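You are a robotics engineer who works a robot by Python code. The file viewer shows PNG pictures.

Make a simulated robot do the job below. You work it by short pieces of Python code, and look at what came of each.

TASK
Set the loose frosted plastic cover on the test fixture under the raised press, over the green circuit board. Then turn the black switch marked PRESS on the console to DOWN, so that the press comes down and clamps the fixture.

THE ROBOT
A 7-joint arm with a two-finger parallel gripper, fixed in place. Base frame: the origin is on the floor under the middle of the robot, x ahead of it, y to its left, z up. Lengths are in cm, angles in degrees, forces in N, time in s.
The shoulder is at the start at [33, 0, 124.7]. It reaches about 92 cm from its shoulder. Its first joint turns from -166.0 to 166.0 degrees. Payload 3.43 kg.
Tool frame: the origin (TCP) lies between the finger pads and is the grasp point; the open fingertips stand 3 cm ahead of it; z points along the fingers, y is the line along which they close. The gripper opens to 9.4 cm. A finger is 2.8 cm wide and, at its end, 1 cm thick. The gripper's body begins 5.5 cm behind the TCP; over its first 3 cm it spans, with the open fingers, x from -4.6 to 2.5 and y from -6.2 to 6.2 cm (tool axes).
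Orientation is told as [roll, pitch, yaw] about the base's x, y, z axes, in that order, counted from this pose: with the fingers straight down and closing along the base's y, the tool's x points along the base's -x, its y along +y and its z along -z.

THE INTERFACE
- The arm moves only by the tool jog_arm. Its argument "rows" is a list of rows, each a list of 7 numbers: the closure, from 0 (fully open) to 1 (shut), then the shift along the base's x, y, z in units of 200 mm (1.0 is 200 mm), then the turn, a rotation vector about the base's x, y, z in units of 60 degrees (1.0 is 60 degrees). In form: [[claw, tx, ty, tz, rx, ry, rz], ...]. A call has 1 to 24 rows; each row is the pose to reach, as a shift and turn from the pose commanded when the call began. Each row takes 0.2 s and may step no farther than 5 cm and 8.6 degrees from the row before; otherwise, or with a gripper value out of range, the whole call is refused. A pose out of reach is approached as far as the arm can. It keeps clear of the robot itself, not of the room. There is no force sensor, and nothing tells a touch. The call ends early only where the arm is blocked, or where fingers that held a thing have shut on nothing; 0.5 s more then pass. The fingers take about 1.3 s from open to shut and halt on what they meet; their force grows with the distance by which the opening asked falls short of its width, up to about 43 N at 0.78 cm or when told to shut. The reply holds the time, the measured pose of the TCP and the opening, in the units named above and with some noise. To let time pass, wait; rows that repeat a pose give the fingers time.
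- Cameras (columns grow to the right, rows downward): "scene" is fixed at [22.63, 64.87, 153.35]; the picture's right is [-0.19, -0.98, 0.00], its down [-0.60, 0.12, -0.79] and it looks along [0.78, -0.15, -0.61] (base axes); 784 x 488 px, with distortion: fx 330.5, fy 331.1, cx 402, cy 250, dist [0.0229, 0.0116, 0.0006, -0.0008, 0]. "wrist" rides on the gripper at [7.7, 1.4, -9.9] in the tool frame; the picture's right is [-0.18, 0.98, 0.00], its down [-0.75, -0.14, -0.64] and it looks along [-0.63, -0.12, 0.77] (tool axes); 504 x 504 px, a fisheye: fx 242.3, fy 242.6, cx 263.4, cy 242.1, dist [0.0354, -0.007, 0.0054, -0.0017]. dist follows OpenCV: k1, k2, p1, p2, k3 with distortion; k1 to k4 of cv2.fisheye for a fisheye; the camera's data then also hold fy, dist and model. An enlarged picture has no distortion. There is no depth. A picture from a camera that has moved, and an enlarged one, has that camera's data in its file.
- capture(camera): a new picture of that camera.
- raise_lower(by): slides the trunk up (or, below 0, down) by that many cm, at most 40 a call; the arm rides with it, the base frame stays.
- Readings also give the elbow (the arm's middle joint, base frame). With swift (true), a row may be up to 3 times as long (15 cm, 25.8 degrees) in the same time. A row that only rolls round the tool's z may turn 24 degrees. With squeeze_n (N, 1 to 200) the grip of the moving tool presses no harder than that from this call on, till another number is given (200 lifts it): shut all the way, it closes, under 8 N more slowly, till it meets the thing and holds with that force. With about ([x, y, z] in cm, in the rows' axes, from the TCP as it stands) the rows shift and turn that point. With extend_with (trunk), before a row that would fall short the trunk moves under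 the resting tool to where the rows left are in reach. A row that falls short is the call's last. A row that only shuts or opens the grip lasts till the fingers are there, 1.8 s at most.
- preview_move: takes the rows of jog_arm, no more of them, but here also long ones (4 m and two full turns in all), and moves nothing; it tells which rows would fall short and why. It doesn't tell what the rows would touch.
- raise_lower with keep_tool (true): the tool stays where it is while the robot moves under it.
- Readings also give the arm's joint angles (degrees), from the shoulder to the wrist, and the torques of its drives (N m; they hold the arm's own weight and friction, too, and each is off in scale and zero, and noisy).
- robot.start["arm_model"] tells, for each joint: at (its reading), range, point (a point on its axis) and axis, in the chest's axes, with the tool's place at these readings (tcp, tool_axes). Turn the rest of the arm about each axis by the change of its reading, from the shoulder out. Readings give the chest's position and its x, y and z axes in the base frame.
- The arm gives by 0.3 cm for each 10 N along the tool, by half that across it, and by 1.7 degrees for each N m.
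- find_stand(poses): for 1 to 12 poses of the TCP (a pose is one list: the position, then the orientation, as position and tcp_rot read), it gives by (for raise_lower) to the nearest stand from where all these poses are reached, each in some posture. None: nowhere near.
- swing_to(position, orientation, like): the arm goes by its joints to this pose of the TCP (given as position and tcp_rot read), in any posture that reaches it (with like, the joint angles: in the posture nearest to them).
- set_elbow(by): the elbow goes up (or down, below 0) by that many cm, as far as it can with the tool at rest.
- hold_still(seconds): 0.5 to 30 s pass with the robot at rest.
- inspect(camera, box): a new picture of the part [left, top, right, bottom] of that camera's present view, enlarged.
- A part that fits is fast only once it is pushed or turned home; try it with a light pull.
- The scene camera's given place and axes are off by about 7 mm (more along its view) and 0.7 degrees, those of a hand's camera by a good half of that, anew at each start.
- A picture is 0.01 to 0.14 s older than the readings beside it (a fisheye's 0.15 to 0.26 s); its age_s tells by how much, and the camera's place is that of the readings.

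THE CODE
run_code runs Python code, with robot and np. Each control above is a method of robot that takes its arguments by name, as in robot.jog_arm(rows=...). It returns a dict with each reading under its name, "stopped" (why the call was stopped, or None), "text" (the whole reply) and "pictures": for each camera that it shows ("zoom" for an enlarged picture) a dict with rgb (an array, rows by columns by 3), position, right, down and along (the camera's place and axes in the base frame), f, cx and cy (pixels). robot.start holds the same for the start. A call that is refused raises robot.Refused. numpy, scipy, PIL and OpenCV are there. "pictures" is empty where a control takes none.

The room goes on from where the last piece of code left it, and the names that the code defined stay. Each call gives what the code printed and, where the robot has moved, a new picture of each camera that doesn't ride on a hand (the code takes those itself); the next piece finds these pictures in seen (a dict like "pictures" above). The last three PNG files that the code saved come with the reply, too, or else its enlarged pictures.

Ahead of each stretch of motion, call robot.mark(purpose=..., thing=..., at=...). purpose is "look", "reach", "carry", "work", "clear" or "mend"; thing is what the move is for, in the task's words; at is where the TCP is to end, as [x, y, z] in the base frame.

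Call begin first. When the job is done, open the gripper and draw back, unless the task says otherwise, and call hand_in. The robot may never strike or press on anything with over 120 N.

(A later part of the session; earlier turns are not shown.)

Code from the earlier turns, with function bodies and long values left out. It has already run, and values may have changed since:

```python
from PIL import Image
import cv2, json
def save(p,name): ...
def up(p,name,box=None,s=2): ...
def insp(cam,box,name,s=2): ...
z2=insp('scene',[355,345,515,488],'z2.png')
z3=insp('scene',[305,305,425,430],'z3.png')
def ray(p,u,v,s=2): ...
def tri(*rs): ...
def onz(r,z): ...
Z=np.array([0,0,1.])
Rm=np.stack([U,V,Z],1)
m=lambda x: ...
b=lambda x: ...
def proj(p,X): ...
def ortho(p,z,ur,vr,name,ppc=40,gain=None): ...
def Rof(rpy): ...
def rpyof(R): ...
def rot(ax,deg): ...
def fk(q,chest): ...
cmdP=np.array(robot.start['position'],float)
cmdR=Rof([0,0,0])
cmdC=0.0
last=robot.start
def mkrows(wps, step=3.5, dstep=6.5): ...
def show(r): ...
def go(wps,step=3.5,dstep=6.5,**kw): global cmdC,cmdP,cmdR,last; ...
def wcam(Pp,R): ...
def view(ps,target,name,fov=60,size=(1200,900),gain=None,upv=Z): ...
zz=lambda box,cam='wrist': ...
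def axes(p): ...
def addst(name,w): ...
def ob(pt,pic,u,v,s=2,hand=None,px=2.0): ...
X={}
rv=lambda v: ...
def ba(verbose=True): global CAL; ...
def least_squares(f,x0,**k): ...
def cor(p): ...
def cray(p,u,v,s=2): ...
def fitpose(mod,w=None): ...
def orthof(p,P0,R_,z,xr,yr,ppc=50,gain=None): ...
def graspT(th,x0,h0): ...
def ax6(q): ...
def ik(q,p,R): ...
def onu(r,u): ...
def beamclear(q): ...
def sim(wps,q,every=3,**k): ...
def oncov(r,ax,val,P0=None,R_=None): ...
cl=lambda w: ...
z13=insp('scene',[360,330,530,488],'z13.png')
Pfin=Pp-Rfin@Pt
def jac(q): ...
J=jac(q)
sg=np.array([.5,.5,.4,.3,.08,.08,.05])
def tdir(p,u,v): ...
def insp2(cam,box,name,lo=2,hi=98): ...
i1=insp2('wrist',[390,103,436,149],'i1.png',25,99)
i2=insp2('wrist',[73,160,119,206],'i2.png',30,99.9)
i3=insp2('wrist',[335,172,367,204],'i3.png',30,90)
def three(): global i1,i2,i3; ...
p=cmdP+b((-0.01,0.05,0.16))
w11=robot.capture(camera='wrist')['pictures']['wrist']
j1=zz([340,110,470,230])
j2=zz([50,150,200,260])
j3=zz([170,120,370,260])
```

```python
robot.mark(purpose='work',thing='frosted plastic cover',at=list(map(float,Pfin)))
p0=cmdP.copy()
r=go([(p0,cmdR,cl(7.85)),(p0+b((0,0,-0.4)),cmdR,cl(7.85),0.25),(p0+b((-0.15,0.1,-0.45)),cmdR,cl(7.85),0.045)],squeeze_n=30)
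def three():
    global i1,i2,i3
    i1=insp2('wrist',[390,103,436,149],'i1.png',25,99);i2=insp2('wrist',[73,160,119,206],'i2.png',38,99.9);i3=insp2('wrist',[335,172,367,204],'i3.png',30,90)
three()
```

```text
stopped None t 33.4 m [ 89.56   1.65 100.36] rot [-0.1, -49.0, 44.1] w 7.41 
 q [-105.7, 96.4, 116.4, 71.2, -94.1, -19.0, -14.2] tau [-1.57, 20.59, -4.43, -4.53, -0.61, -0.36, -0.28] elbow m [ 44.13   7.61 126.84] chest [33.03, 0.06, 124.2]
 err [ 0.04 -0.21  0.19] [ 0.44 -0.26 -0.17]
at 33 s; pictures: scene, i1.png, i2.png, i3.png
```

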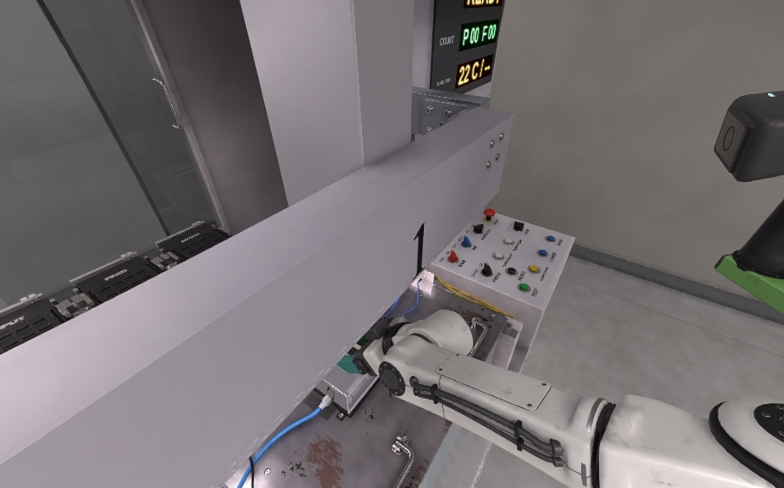

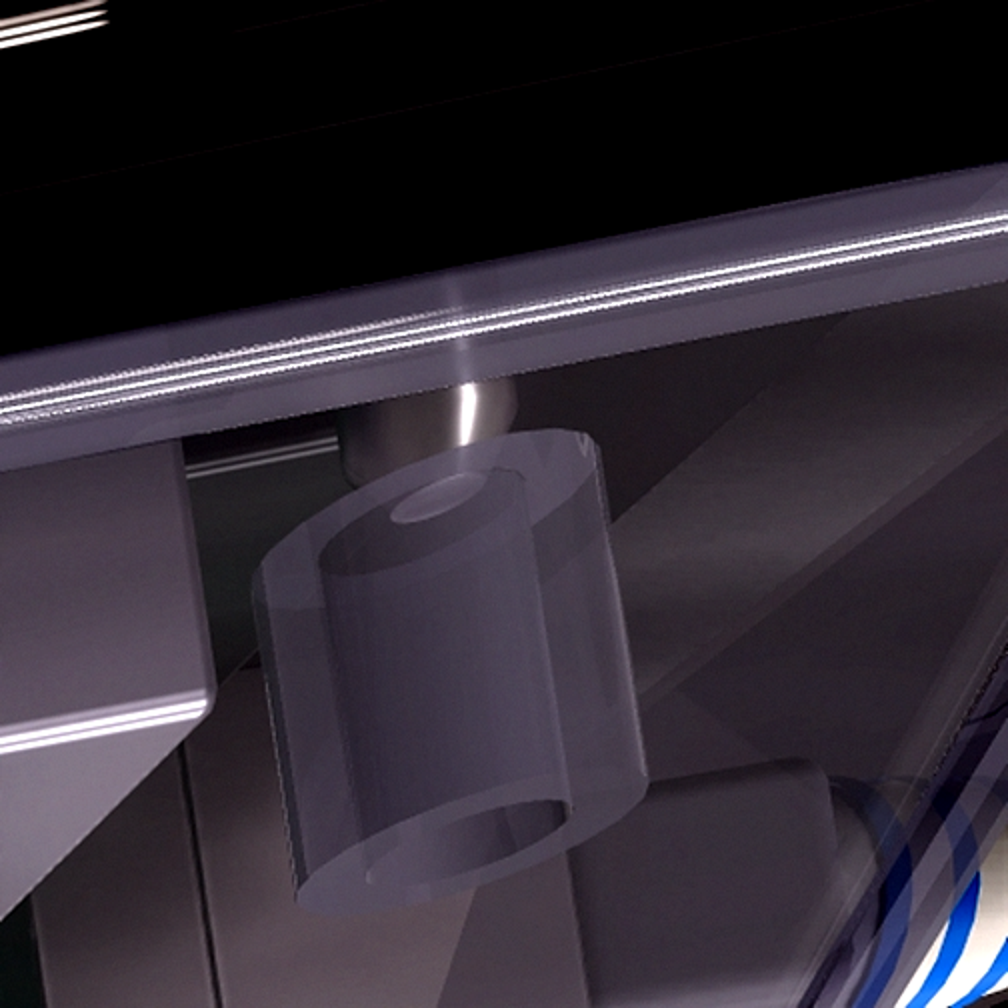

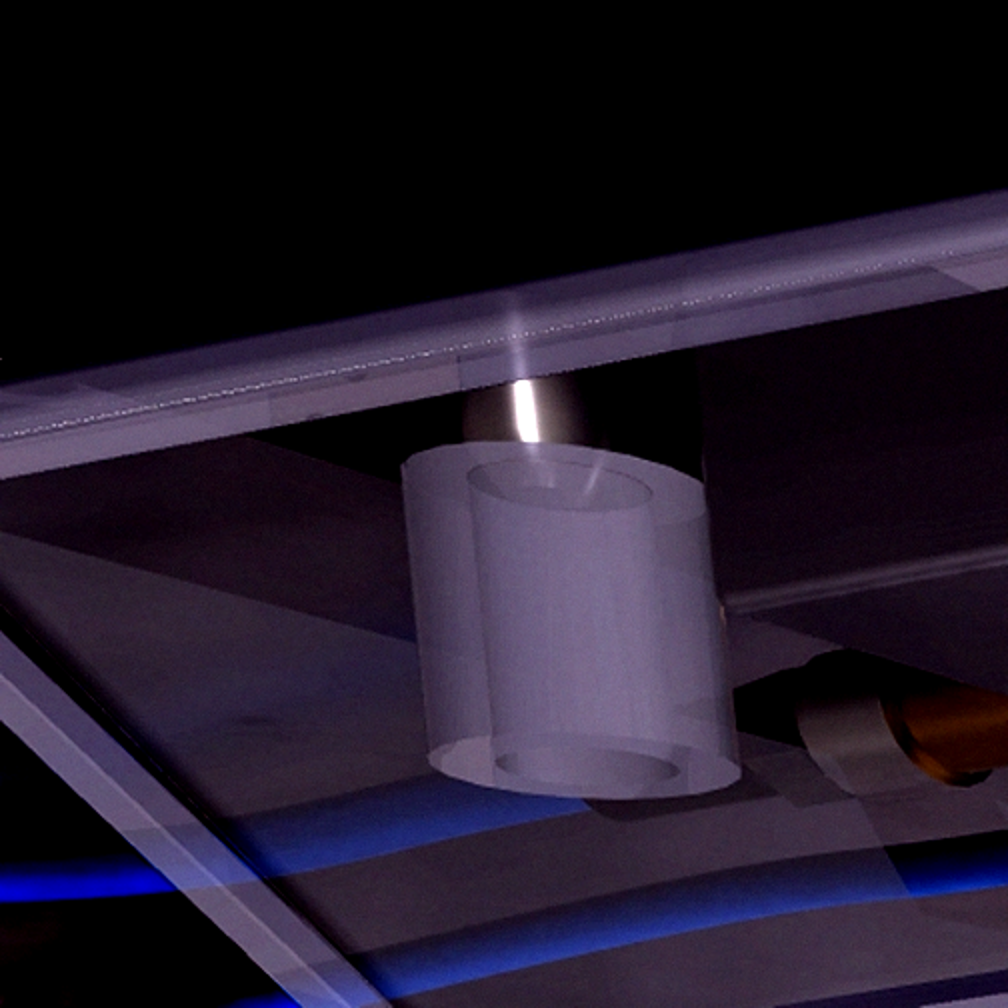

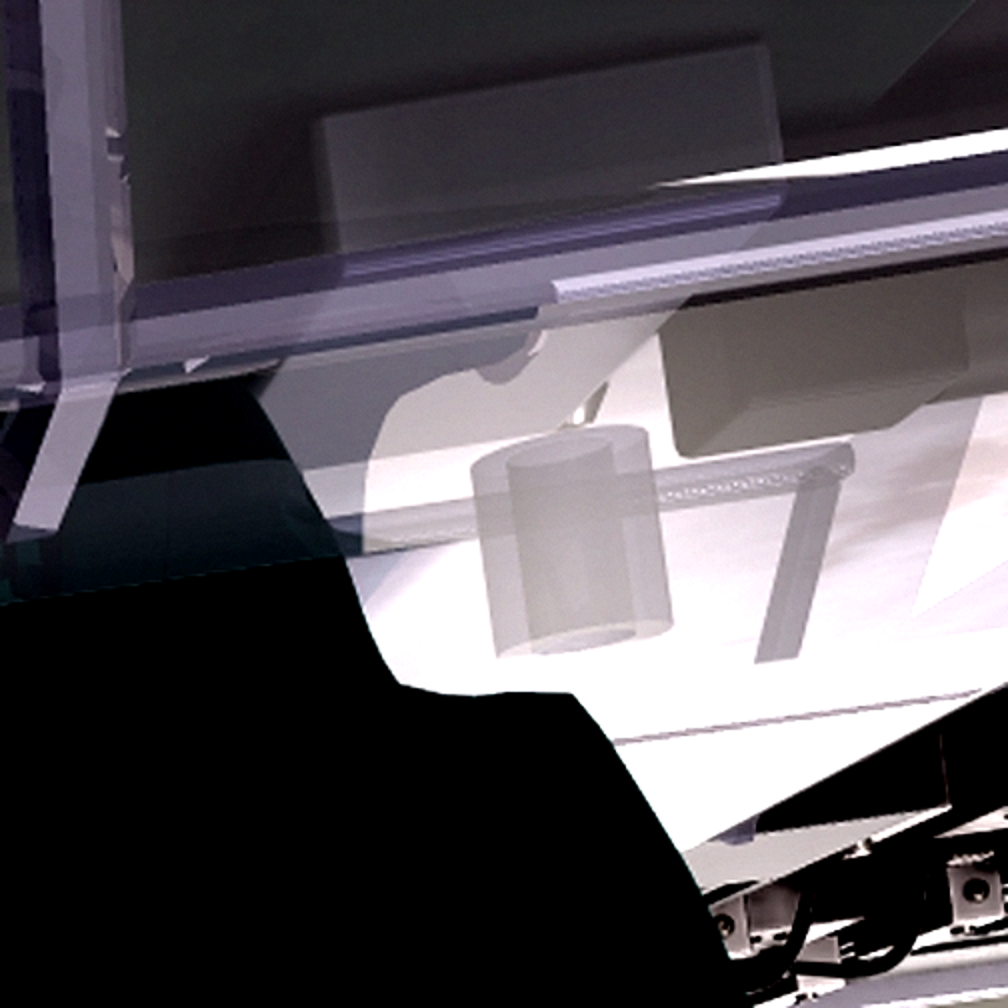

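```python
r=go([(cmdP+b((-0.08,0,0.0)),cmdR,cmdC,0.1),(cmdP+b((-0.1,0,0.15)),cmdR,cmdC,0.04)])
three()
def force(c=(2.6,0,-3.9)):
    dt=np.array(last['joint torques'])-[0.5,24.2,-9.15,-4.8,-1.03,0.97,0.02];c=np.array(c)/100;G=np.stack([np.r_[e,np.cross(c,e)] for e in np.eye(3)],1)
    print('F',np.linalg.lstsq(J[:4]@G,-dt[:4],rcond=None)[0],'W',np.linalg.lstsq(J/sg[:,None],-dt/sg,rcond=None)[0])
force()
```

```text
stopped None t 34.5 m [ 89.57   1.64 100.34] rot [0.1, -49.0, 44.0] w 7.41 
 q [-105.6, 96.5, 116.5, 71.3, -93.8, -18.9, -14.5] tau [-2.74, 21.89, -5.5, -5.36, -0.68, -0.15, -0.21] elbow m [ 44.21   7.37 127.01] chest [33.04, 0.06, 124.19]
 err [ 0.15 -0.22  0.02] [ 0.57 -0.27 -0.12]
F [ 3.92 -3.15  4.37] W [ 4.5  -2.97  4.85  0.12  0.36 -0.22]
at 35 s; pictures: scene, i1.png, i2.png, i3.png
```

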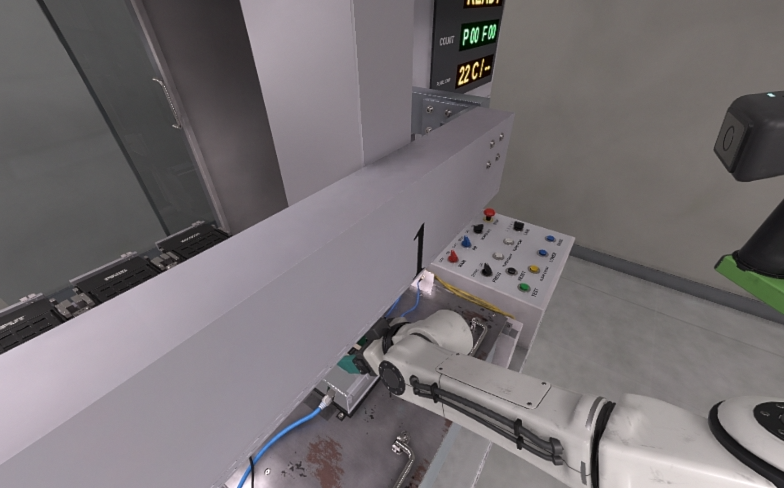

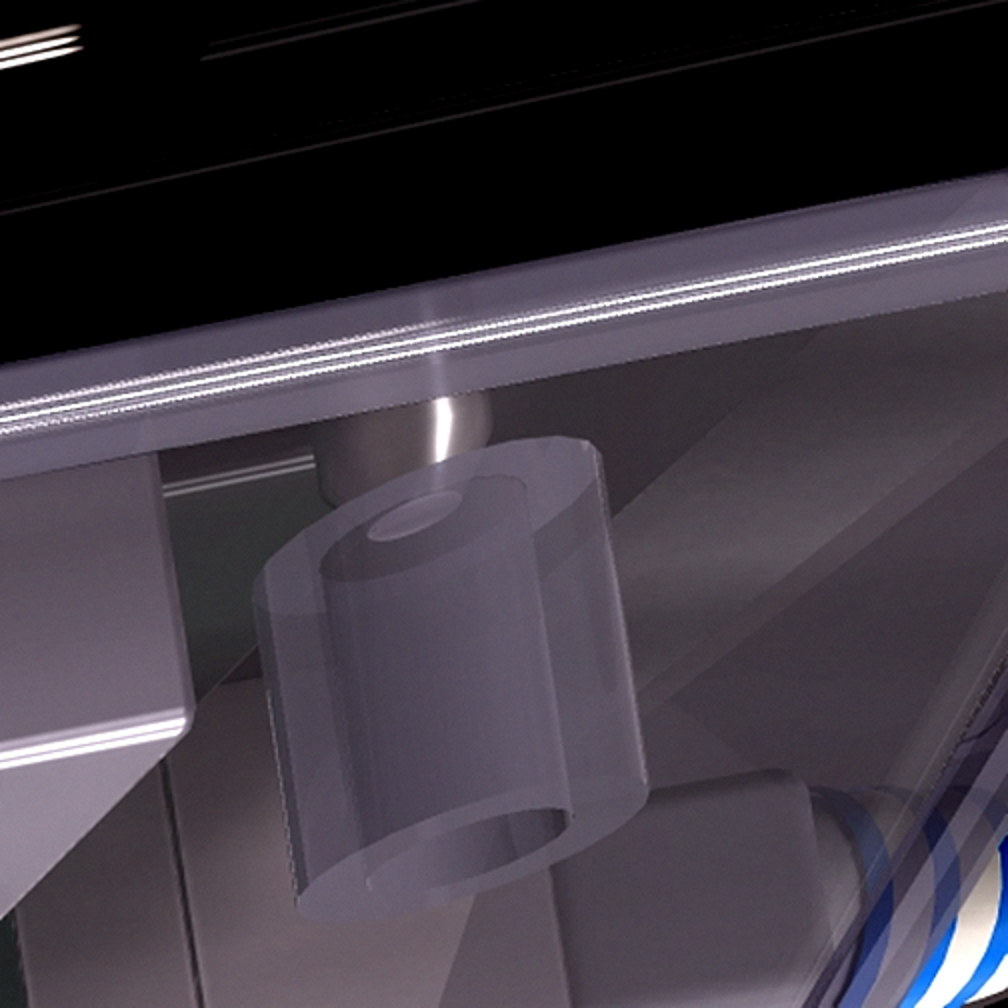

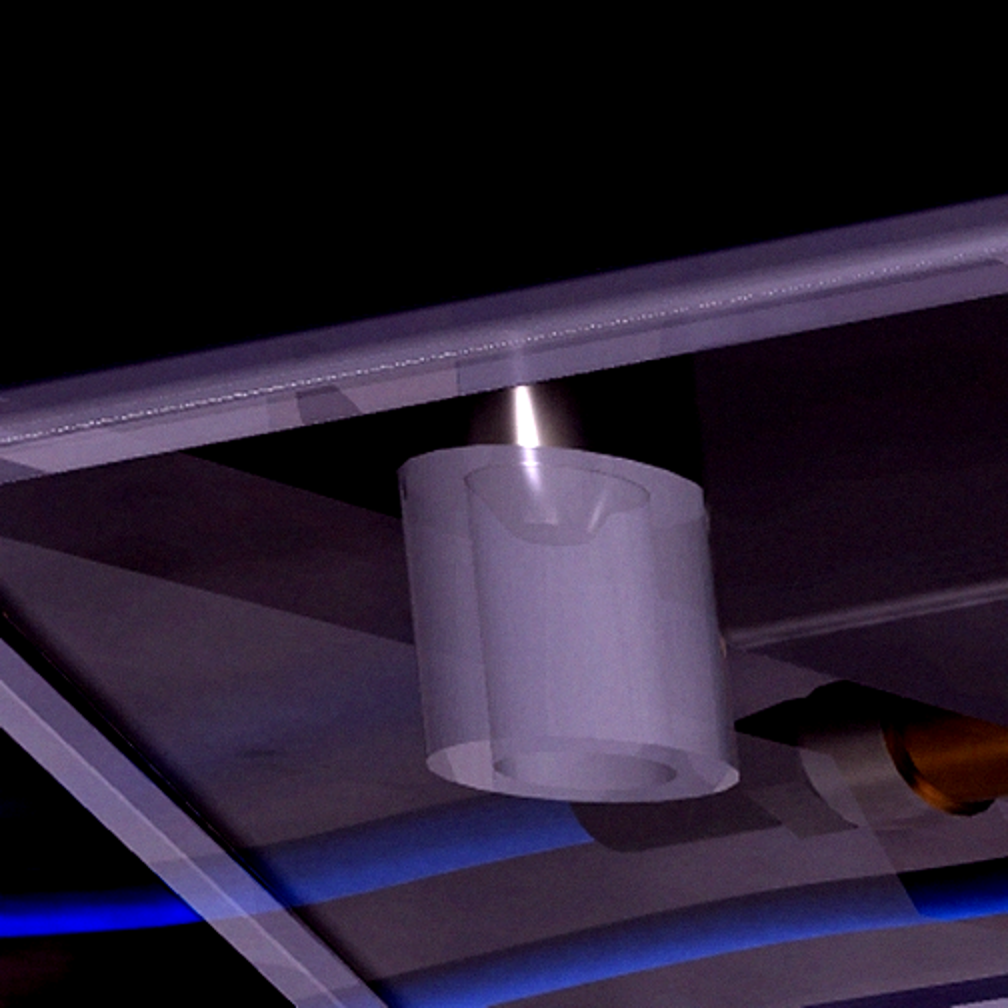

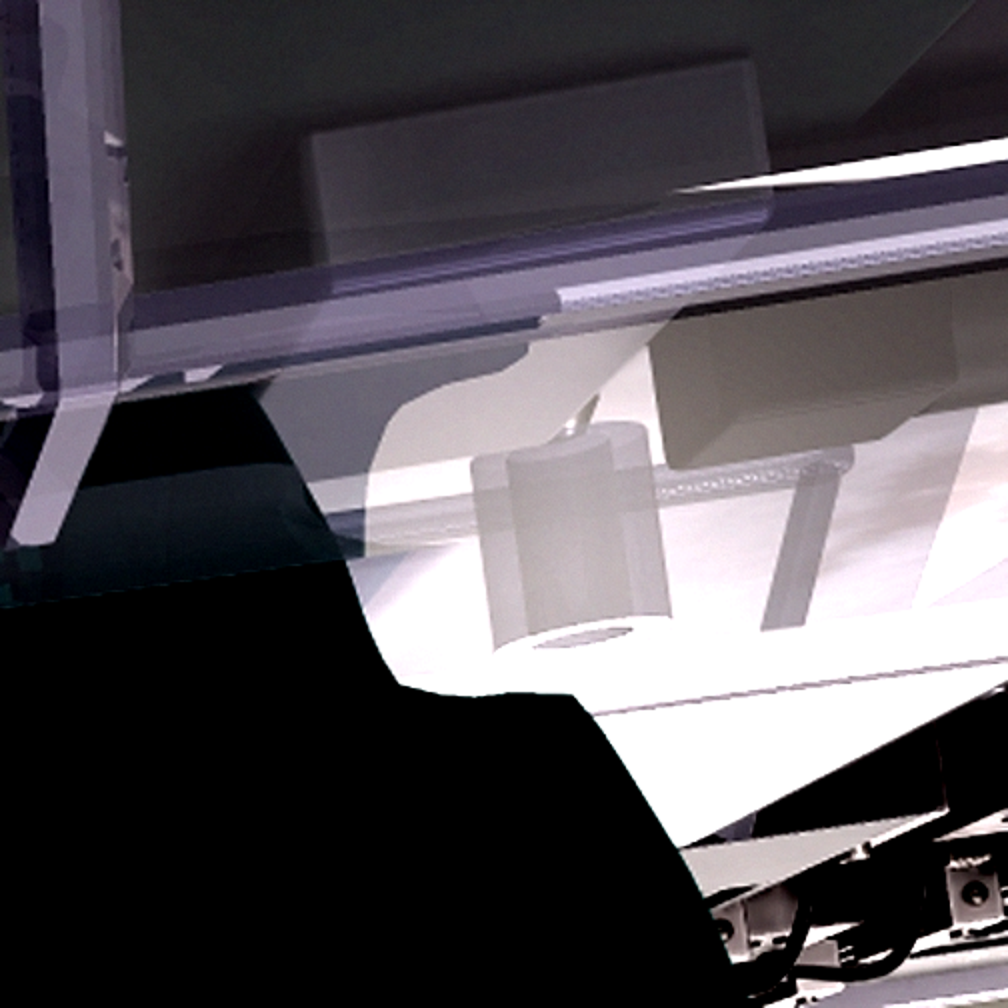

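```python
r=go([(cmdP+b((0.1,-0.1,-0.1)),cmdR,cmdC,0.1),(cmdP+b((0.2,-0.2,-0.2)),cmdR,cmdC,0.05)])
three();force()
```

```text
stopped None t 35.8 m [ 89.56   1.64 100.32] rot [0.3, -49.0, 43.9] w 7.41 
 q [-105.5, 96.5, 116.6, 71.3, -93.5, -18.9, -14.8] tau [-0.41, 21.04, -5.65, -4.6, -0.86, 0.05, -0.27] elbow m [ 44.38   7.46 126.89] chest [33.02, 0.06, 124.2]
 err [-0.06 -0.03  0.2 ] [ 0.7  -0.27 -0.07]
F [ 0.46 -1.24  6.3 ] W [ 0.94 -0.77  6.6   0.11  0.26 -0.32]
at 36 s; pictures: scene, i1.png, i2.png, i3.png
```

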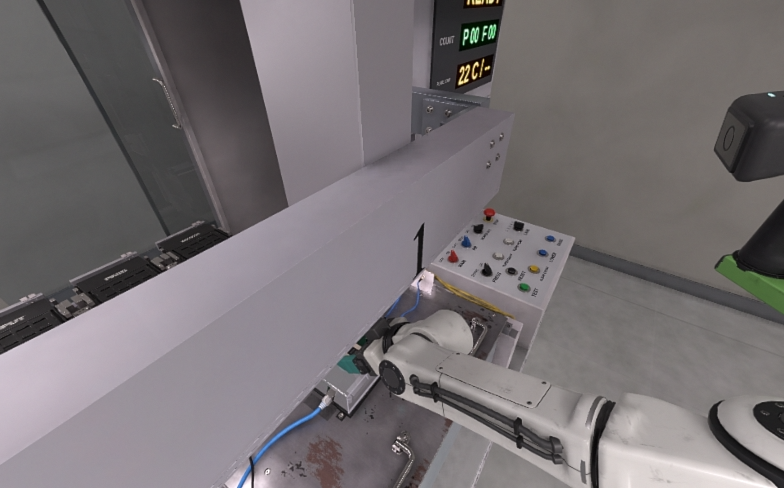

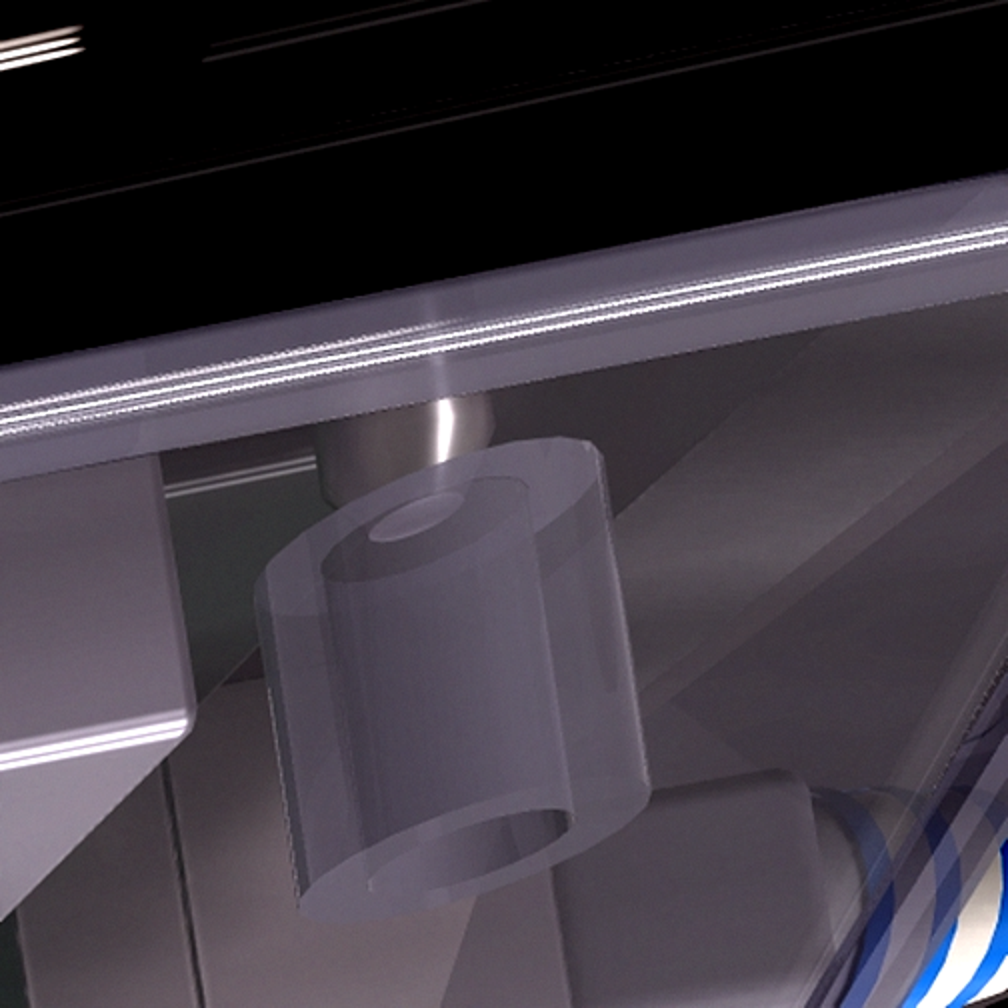

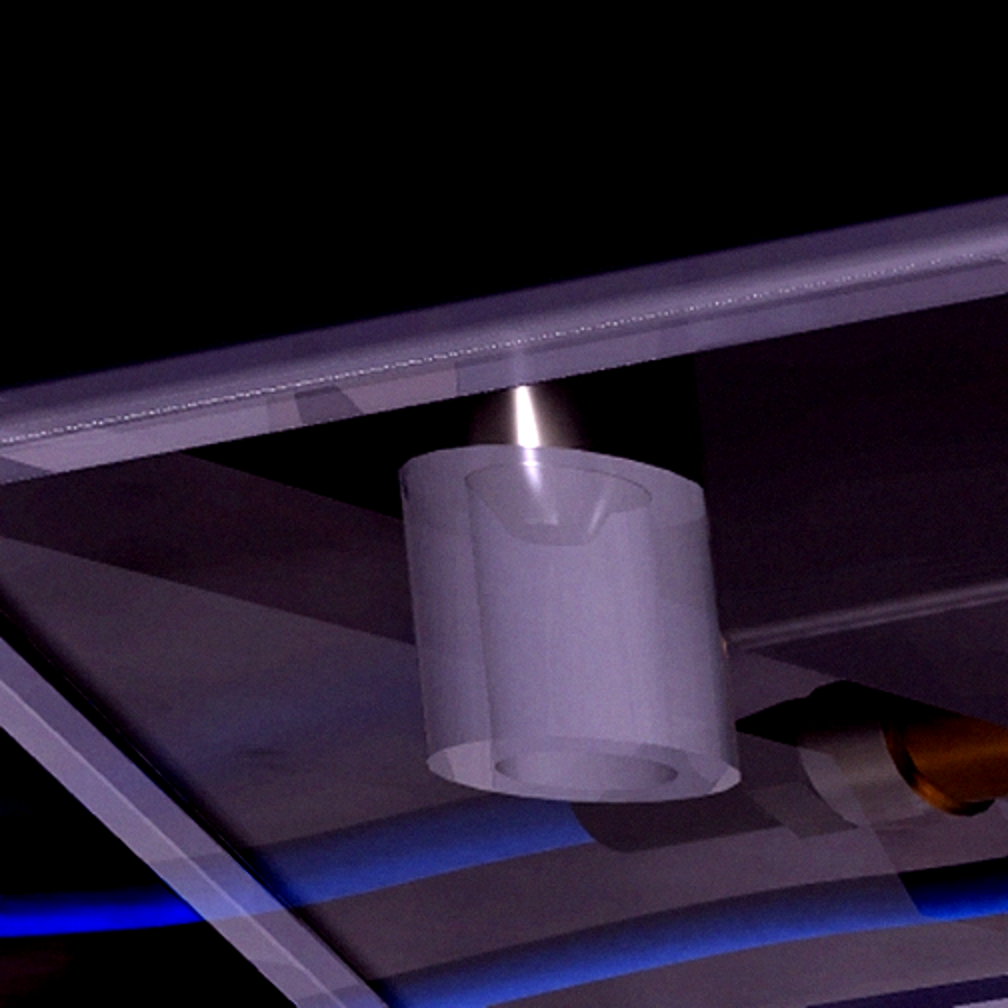

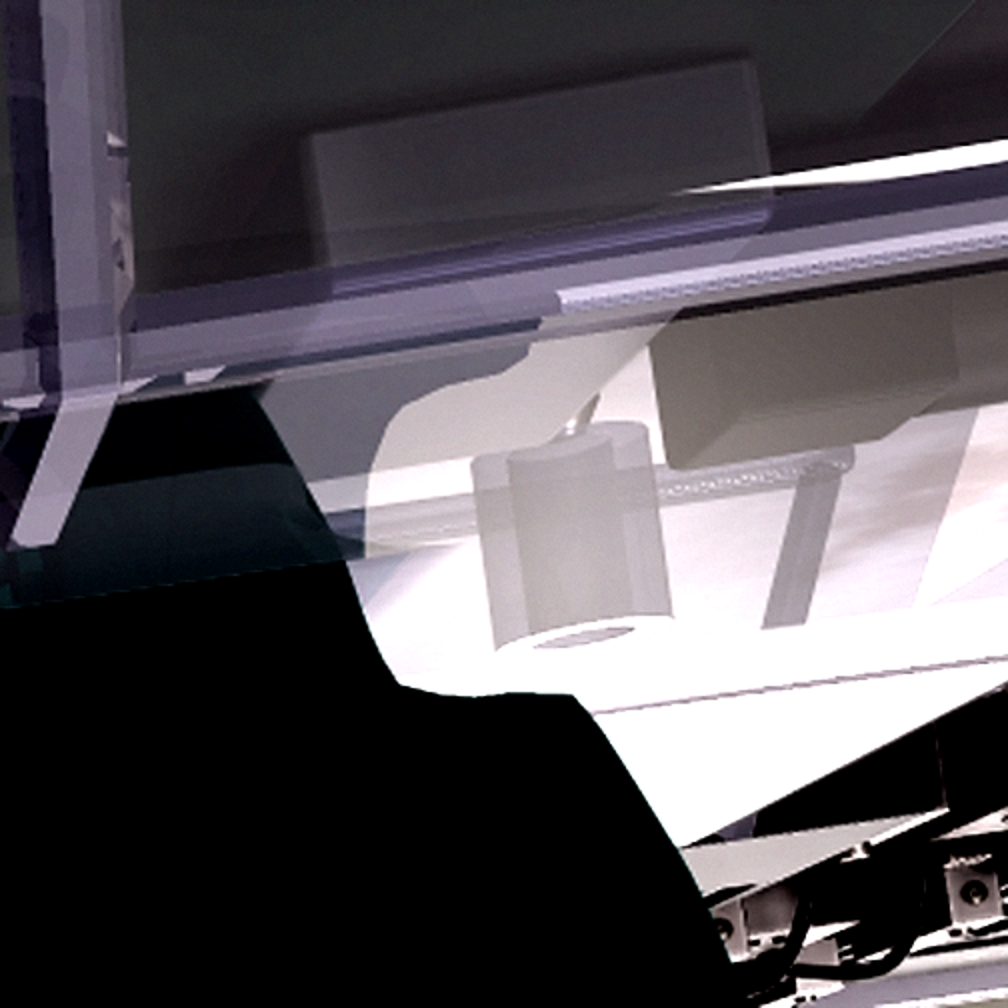

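```python
def insp3(cam,box,name,lo=2,hi=98,n=6,roi=None):
    ps=[zz(box,cam) for i in range(n)];a=np.mean([np.asarray(p['rgb']).astype(float) for p in ps],0)
    h_,w_=a.shape[:2];c=a[h_//4:3*h_//4,w_//4:3*w_//4].mean(2);l,h=np.percentile(c,[lo,hi]);q=dict(ps[0]);q['rgb']=np.repeat(np.clip((a.mean(2)-l)*255/(h-l),0,255)[...,None],3,2);up(q,name);return q
k1=insp3('scene',[338,390,362,410],'k1.png',15,93)
uv=proj(cor(w11),X['pinBR']);print(uv)
k2=insp3('wrist',[int(uv[0])-14,int(uv[1])-12,int(uv[0])+14,int(uv[1])+16],'k2.png',5,90)
k3=insp3('wrist',[343,176,363,196],'k3.png',1,90)
for p,u,v in[(z3,668,749),(z2,194,386),(z13,187,442)]:
    o,d=ray(p,u,v);print((proj(k1,o+60*d)+0.5)*2-0.5)
```

```text
[186.6  208.92]
[787.07 508.32]
[788.01 512.15]
[783.54 504.81]
at 36 s; pictures: k1.png, k2.png, k3.png
```

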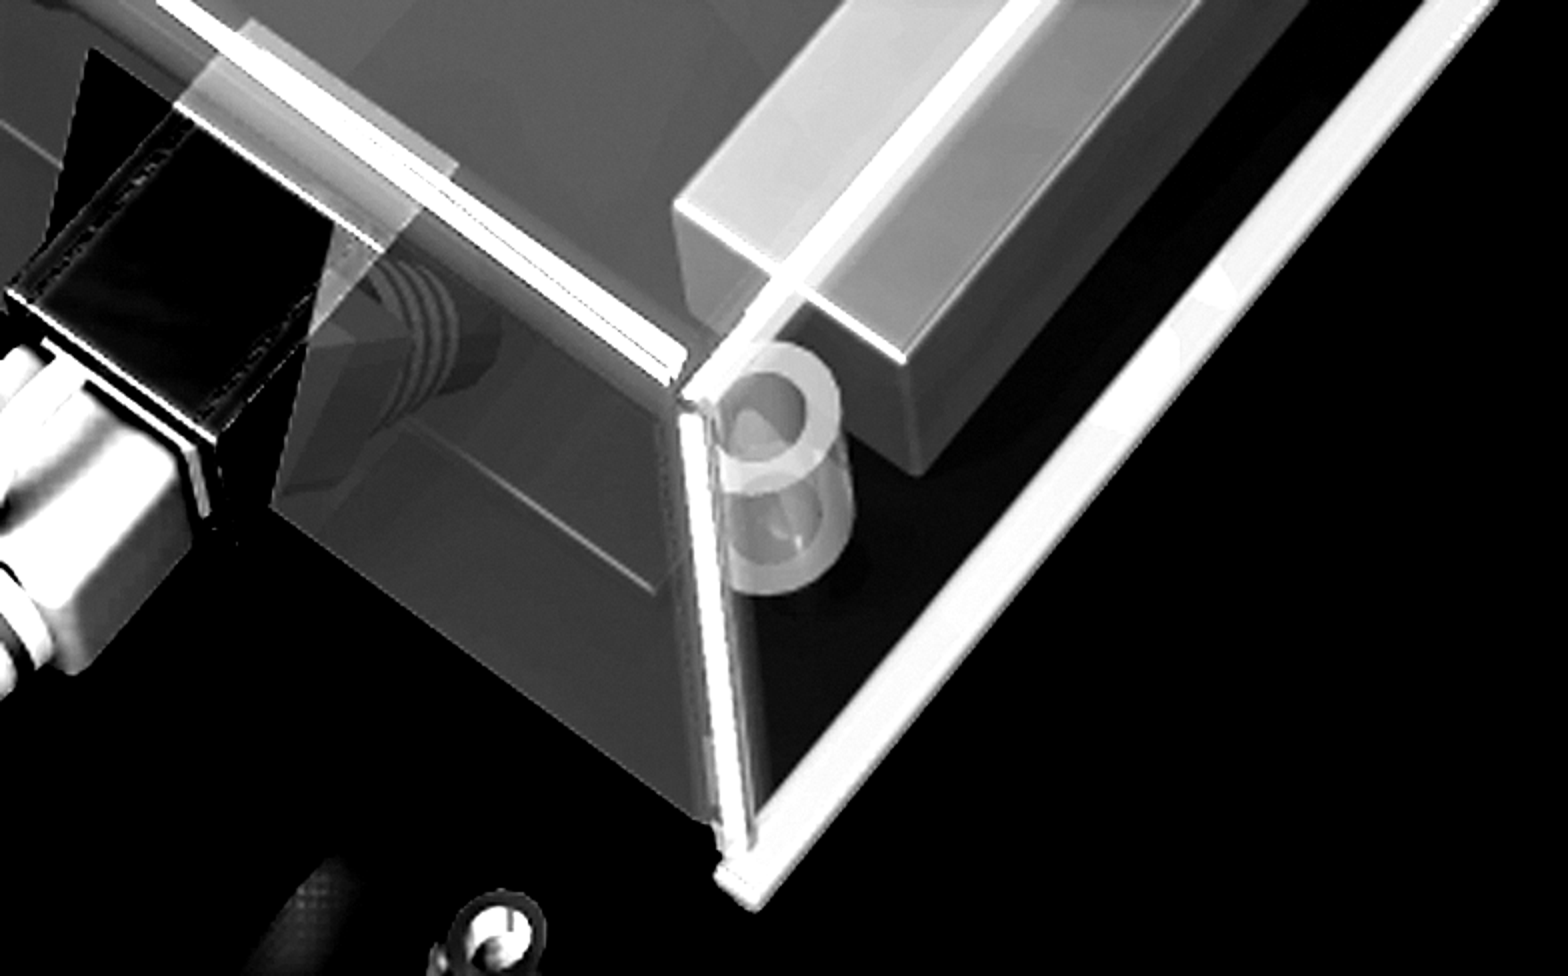

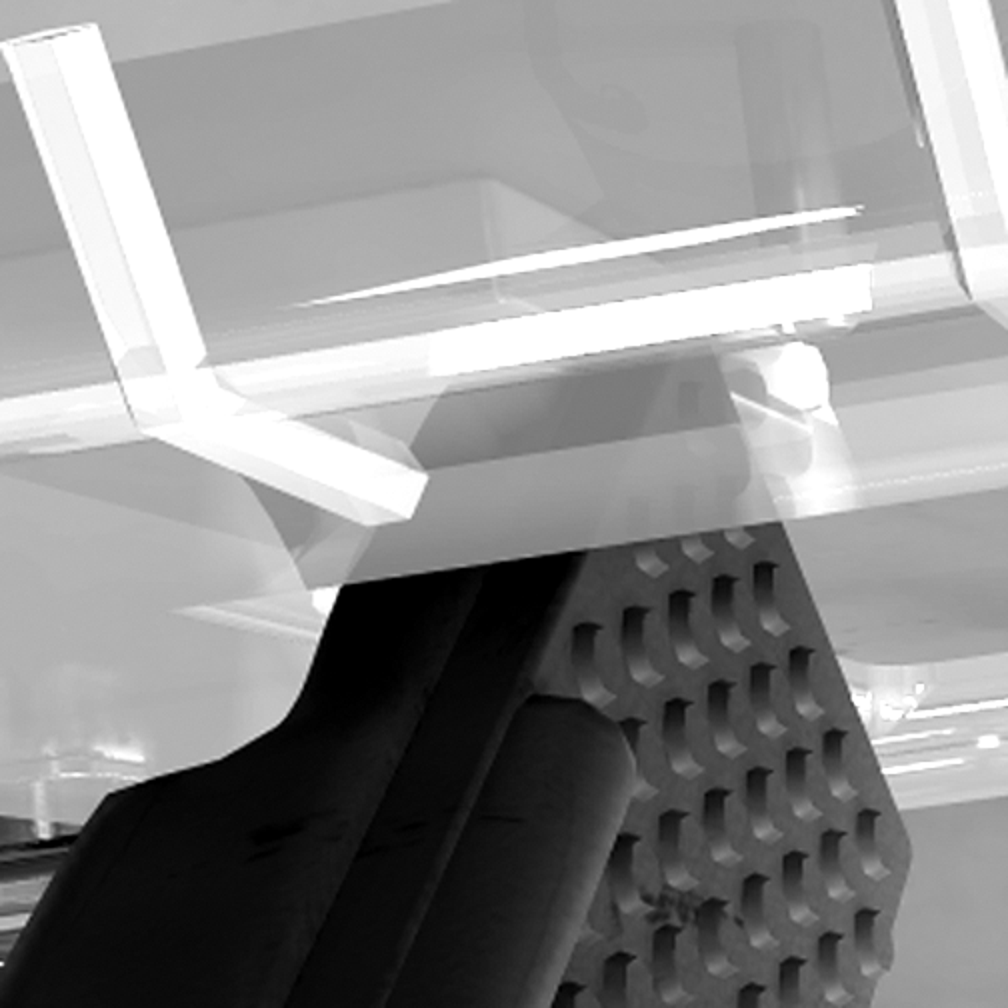

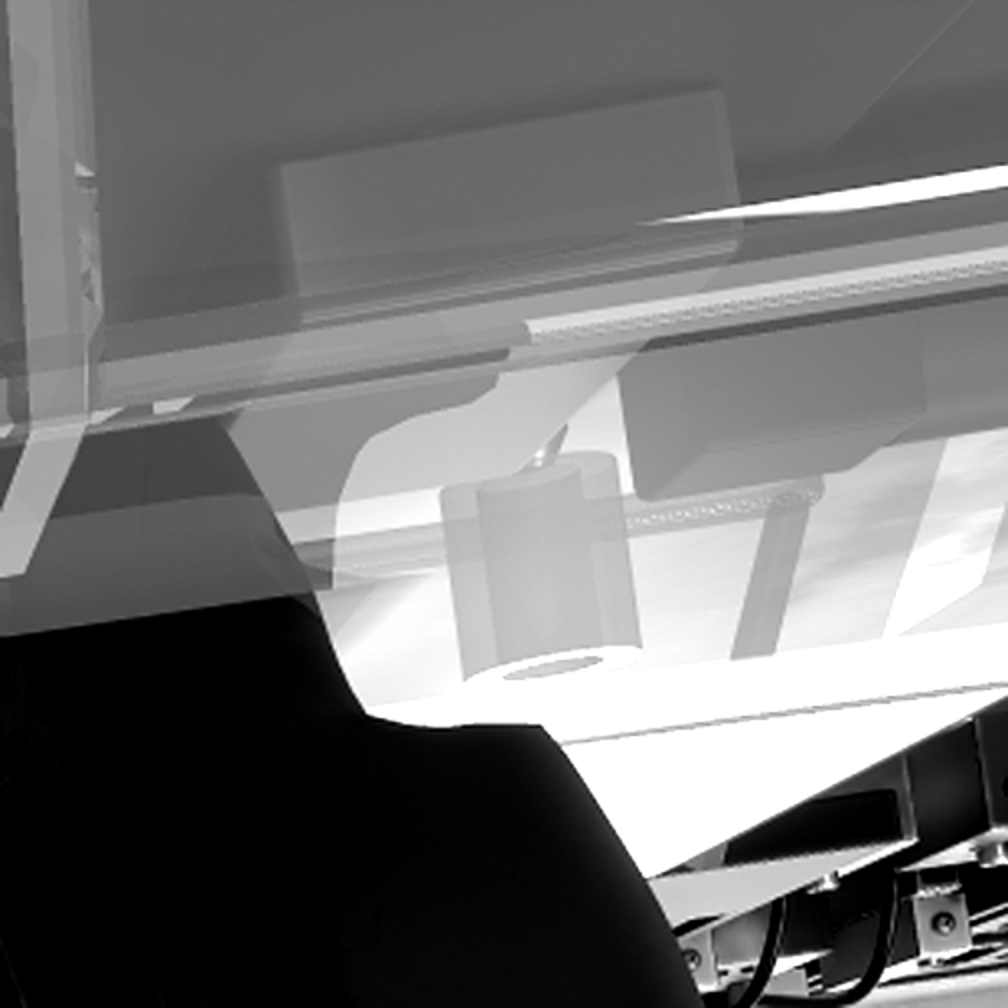

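```python
def warp(p,ref,box,s):
    xs=np.arange(box[0],box[2],1/s);ys=np.arange(box[1],box[3],1/s);xx,yy=np.meshgrid(xs,ys)
    D=((xx-ref['cx'])/ref['f'])[...,None]*ref['right']+((yy-ref['cy'])/ref['f'])[...,None]*ref['down']+ref['along']
    uv=proj(p,p['position']+50*D).astype(np.float32);a=cv2.remap(np.asarray(p['rgb']).astype(np.float32),uv[...,0],uv[...,1],cv2.INTER_CUBIC).mean(2);return a
box=(350,200,440,310)
cur=dict(k1);cur['rgb']=np.mean([np.asarray(zz([338,390,362,410],'scene')['rgb']).astype(float) for i in range(8)],0)
out=[]
for p,(lo,hi) in[(z3,(1,98)),(z2,(1,98)),(cur,(42,92))]:
    a=warp(p,k1,box,6);l,h=np.percentile(a,[lo,hi]);a=np.repeat(np.clip((a-l)*255/(h-l),0,255).astype(np.uint8)[...,None],3,2).copy()
    c=(int((775/2-0.25-box[0])*6),int((520/2-0.25-box[1])*6));cv2.drawMarker(a,c,(255,0,0),0,20,1);cv2.circle(a,c,140,(255,0,0),1);out.append(a)
Image.fromarray(np.concatenate(out,1)).save('cmp.png')
z19=zz([305,310,425,430],'scene')
Image.fromarray(orthof(z19,np.zeros(3),Rm,96.6,(83,95),(0,14),ppc=90,gain=(20,190))).save('o1.png')
```

```text
at 36 s; pictures: cmp.png, o1.png
```

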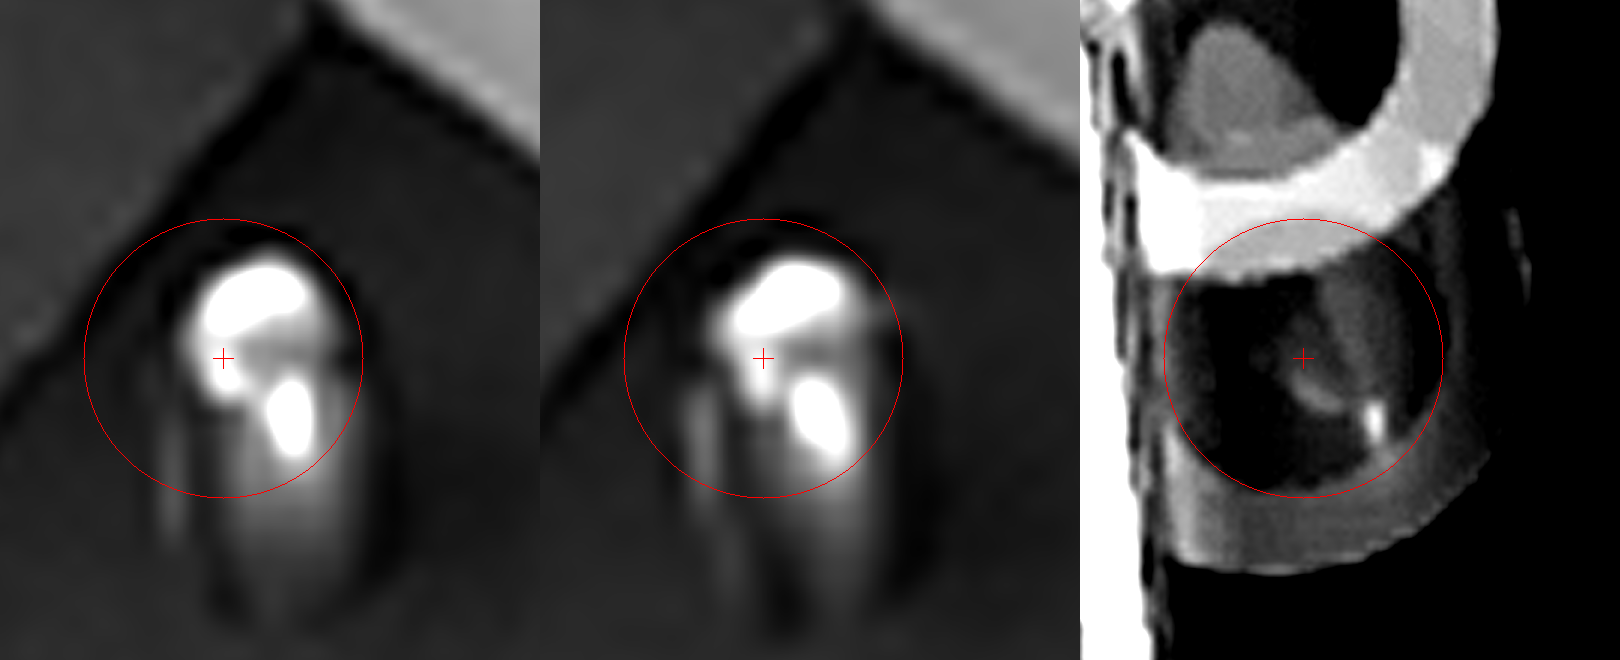

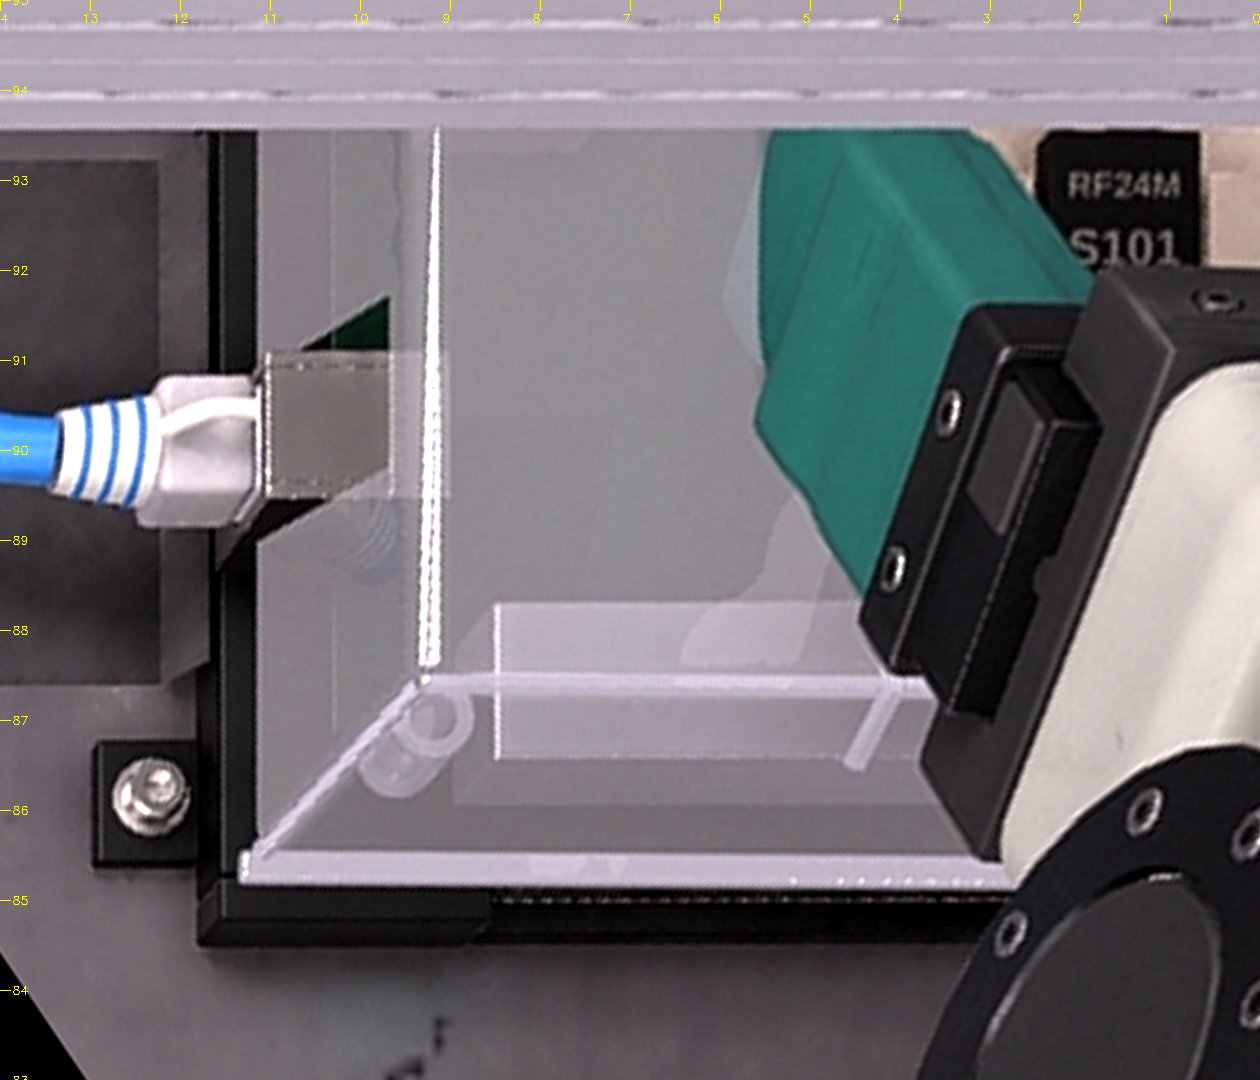

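```python
r=go([(cmdP+b((-0.04,-0.12,0.05)),rot(Z,0.2)@cmdR,cmdC,0.1),(cmdP+b((-0.08,-0.27,0.05)),rot(Z,0.4)@cmdR,cmdC,0.045)])
three();force()
```

```text
stopped None t 37.2 m [ 89.7    1.57 100.02] rot [-0.2, -48.9, 44.5] w 7.42 
 q [-105.4, 96.6, 117.0, 71.5, -92.7, -18.6, -16.2] tau [1.9, 23.36, -8.98, -2.09, -1.45, 0.69, -0.29] elbow m [ 44.53   7.61 126.93] chest [33.04, 0.12, 124.19]
 err [ 0.16  0.18 -0.15] [ 0.37 -0.16 -0.24]
F [ 5.58  3.93 -1.35] W [ 6.96  5.9  -0.99 -0.33  0.41 -0.86]
at 37 s; pictures: scene, i1.png, i2.png, i3.png
```

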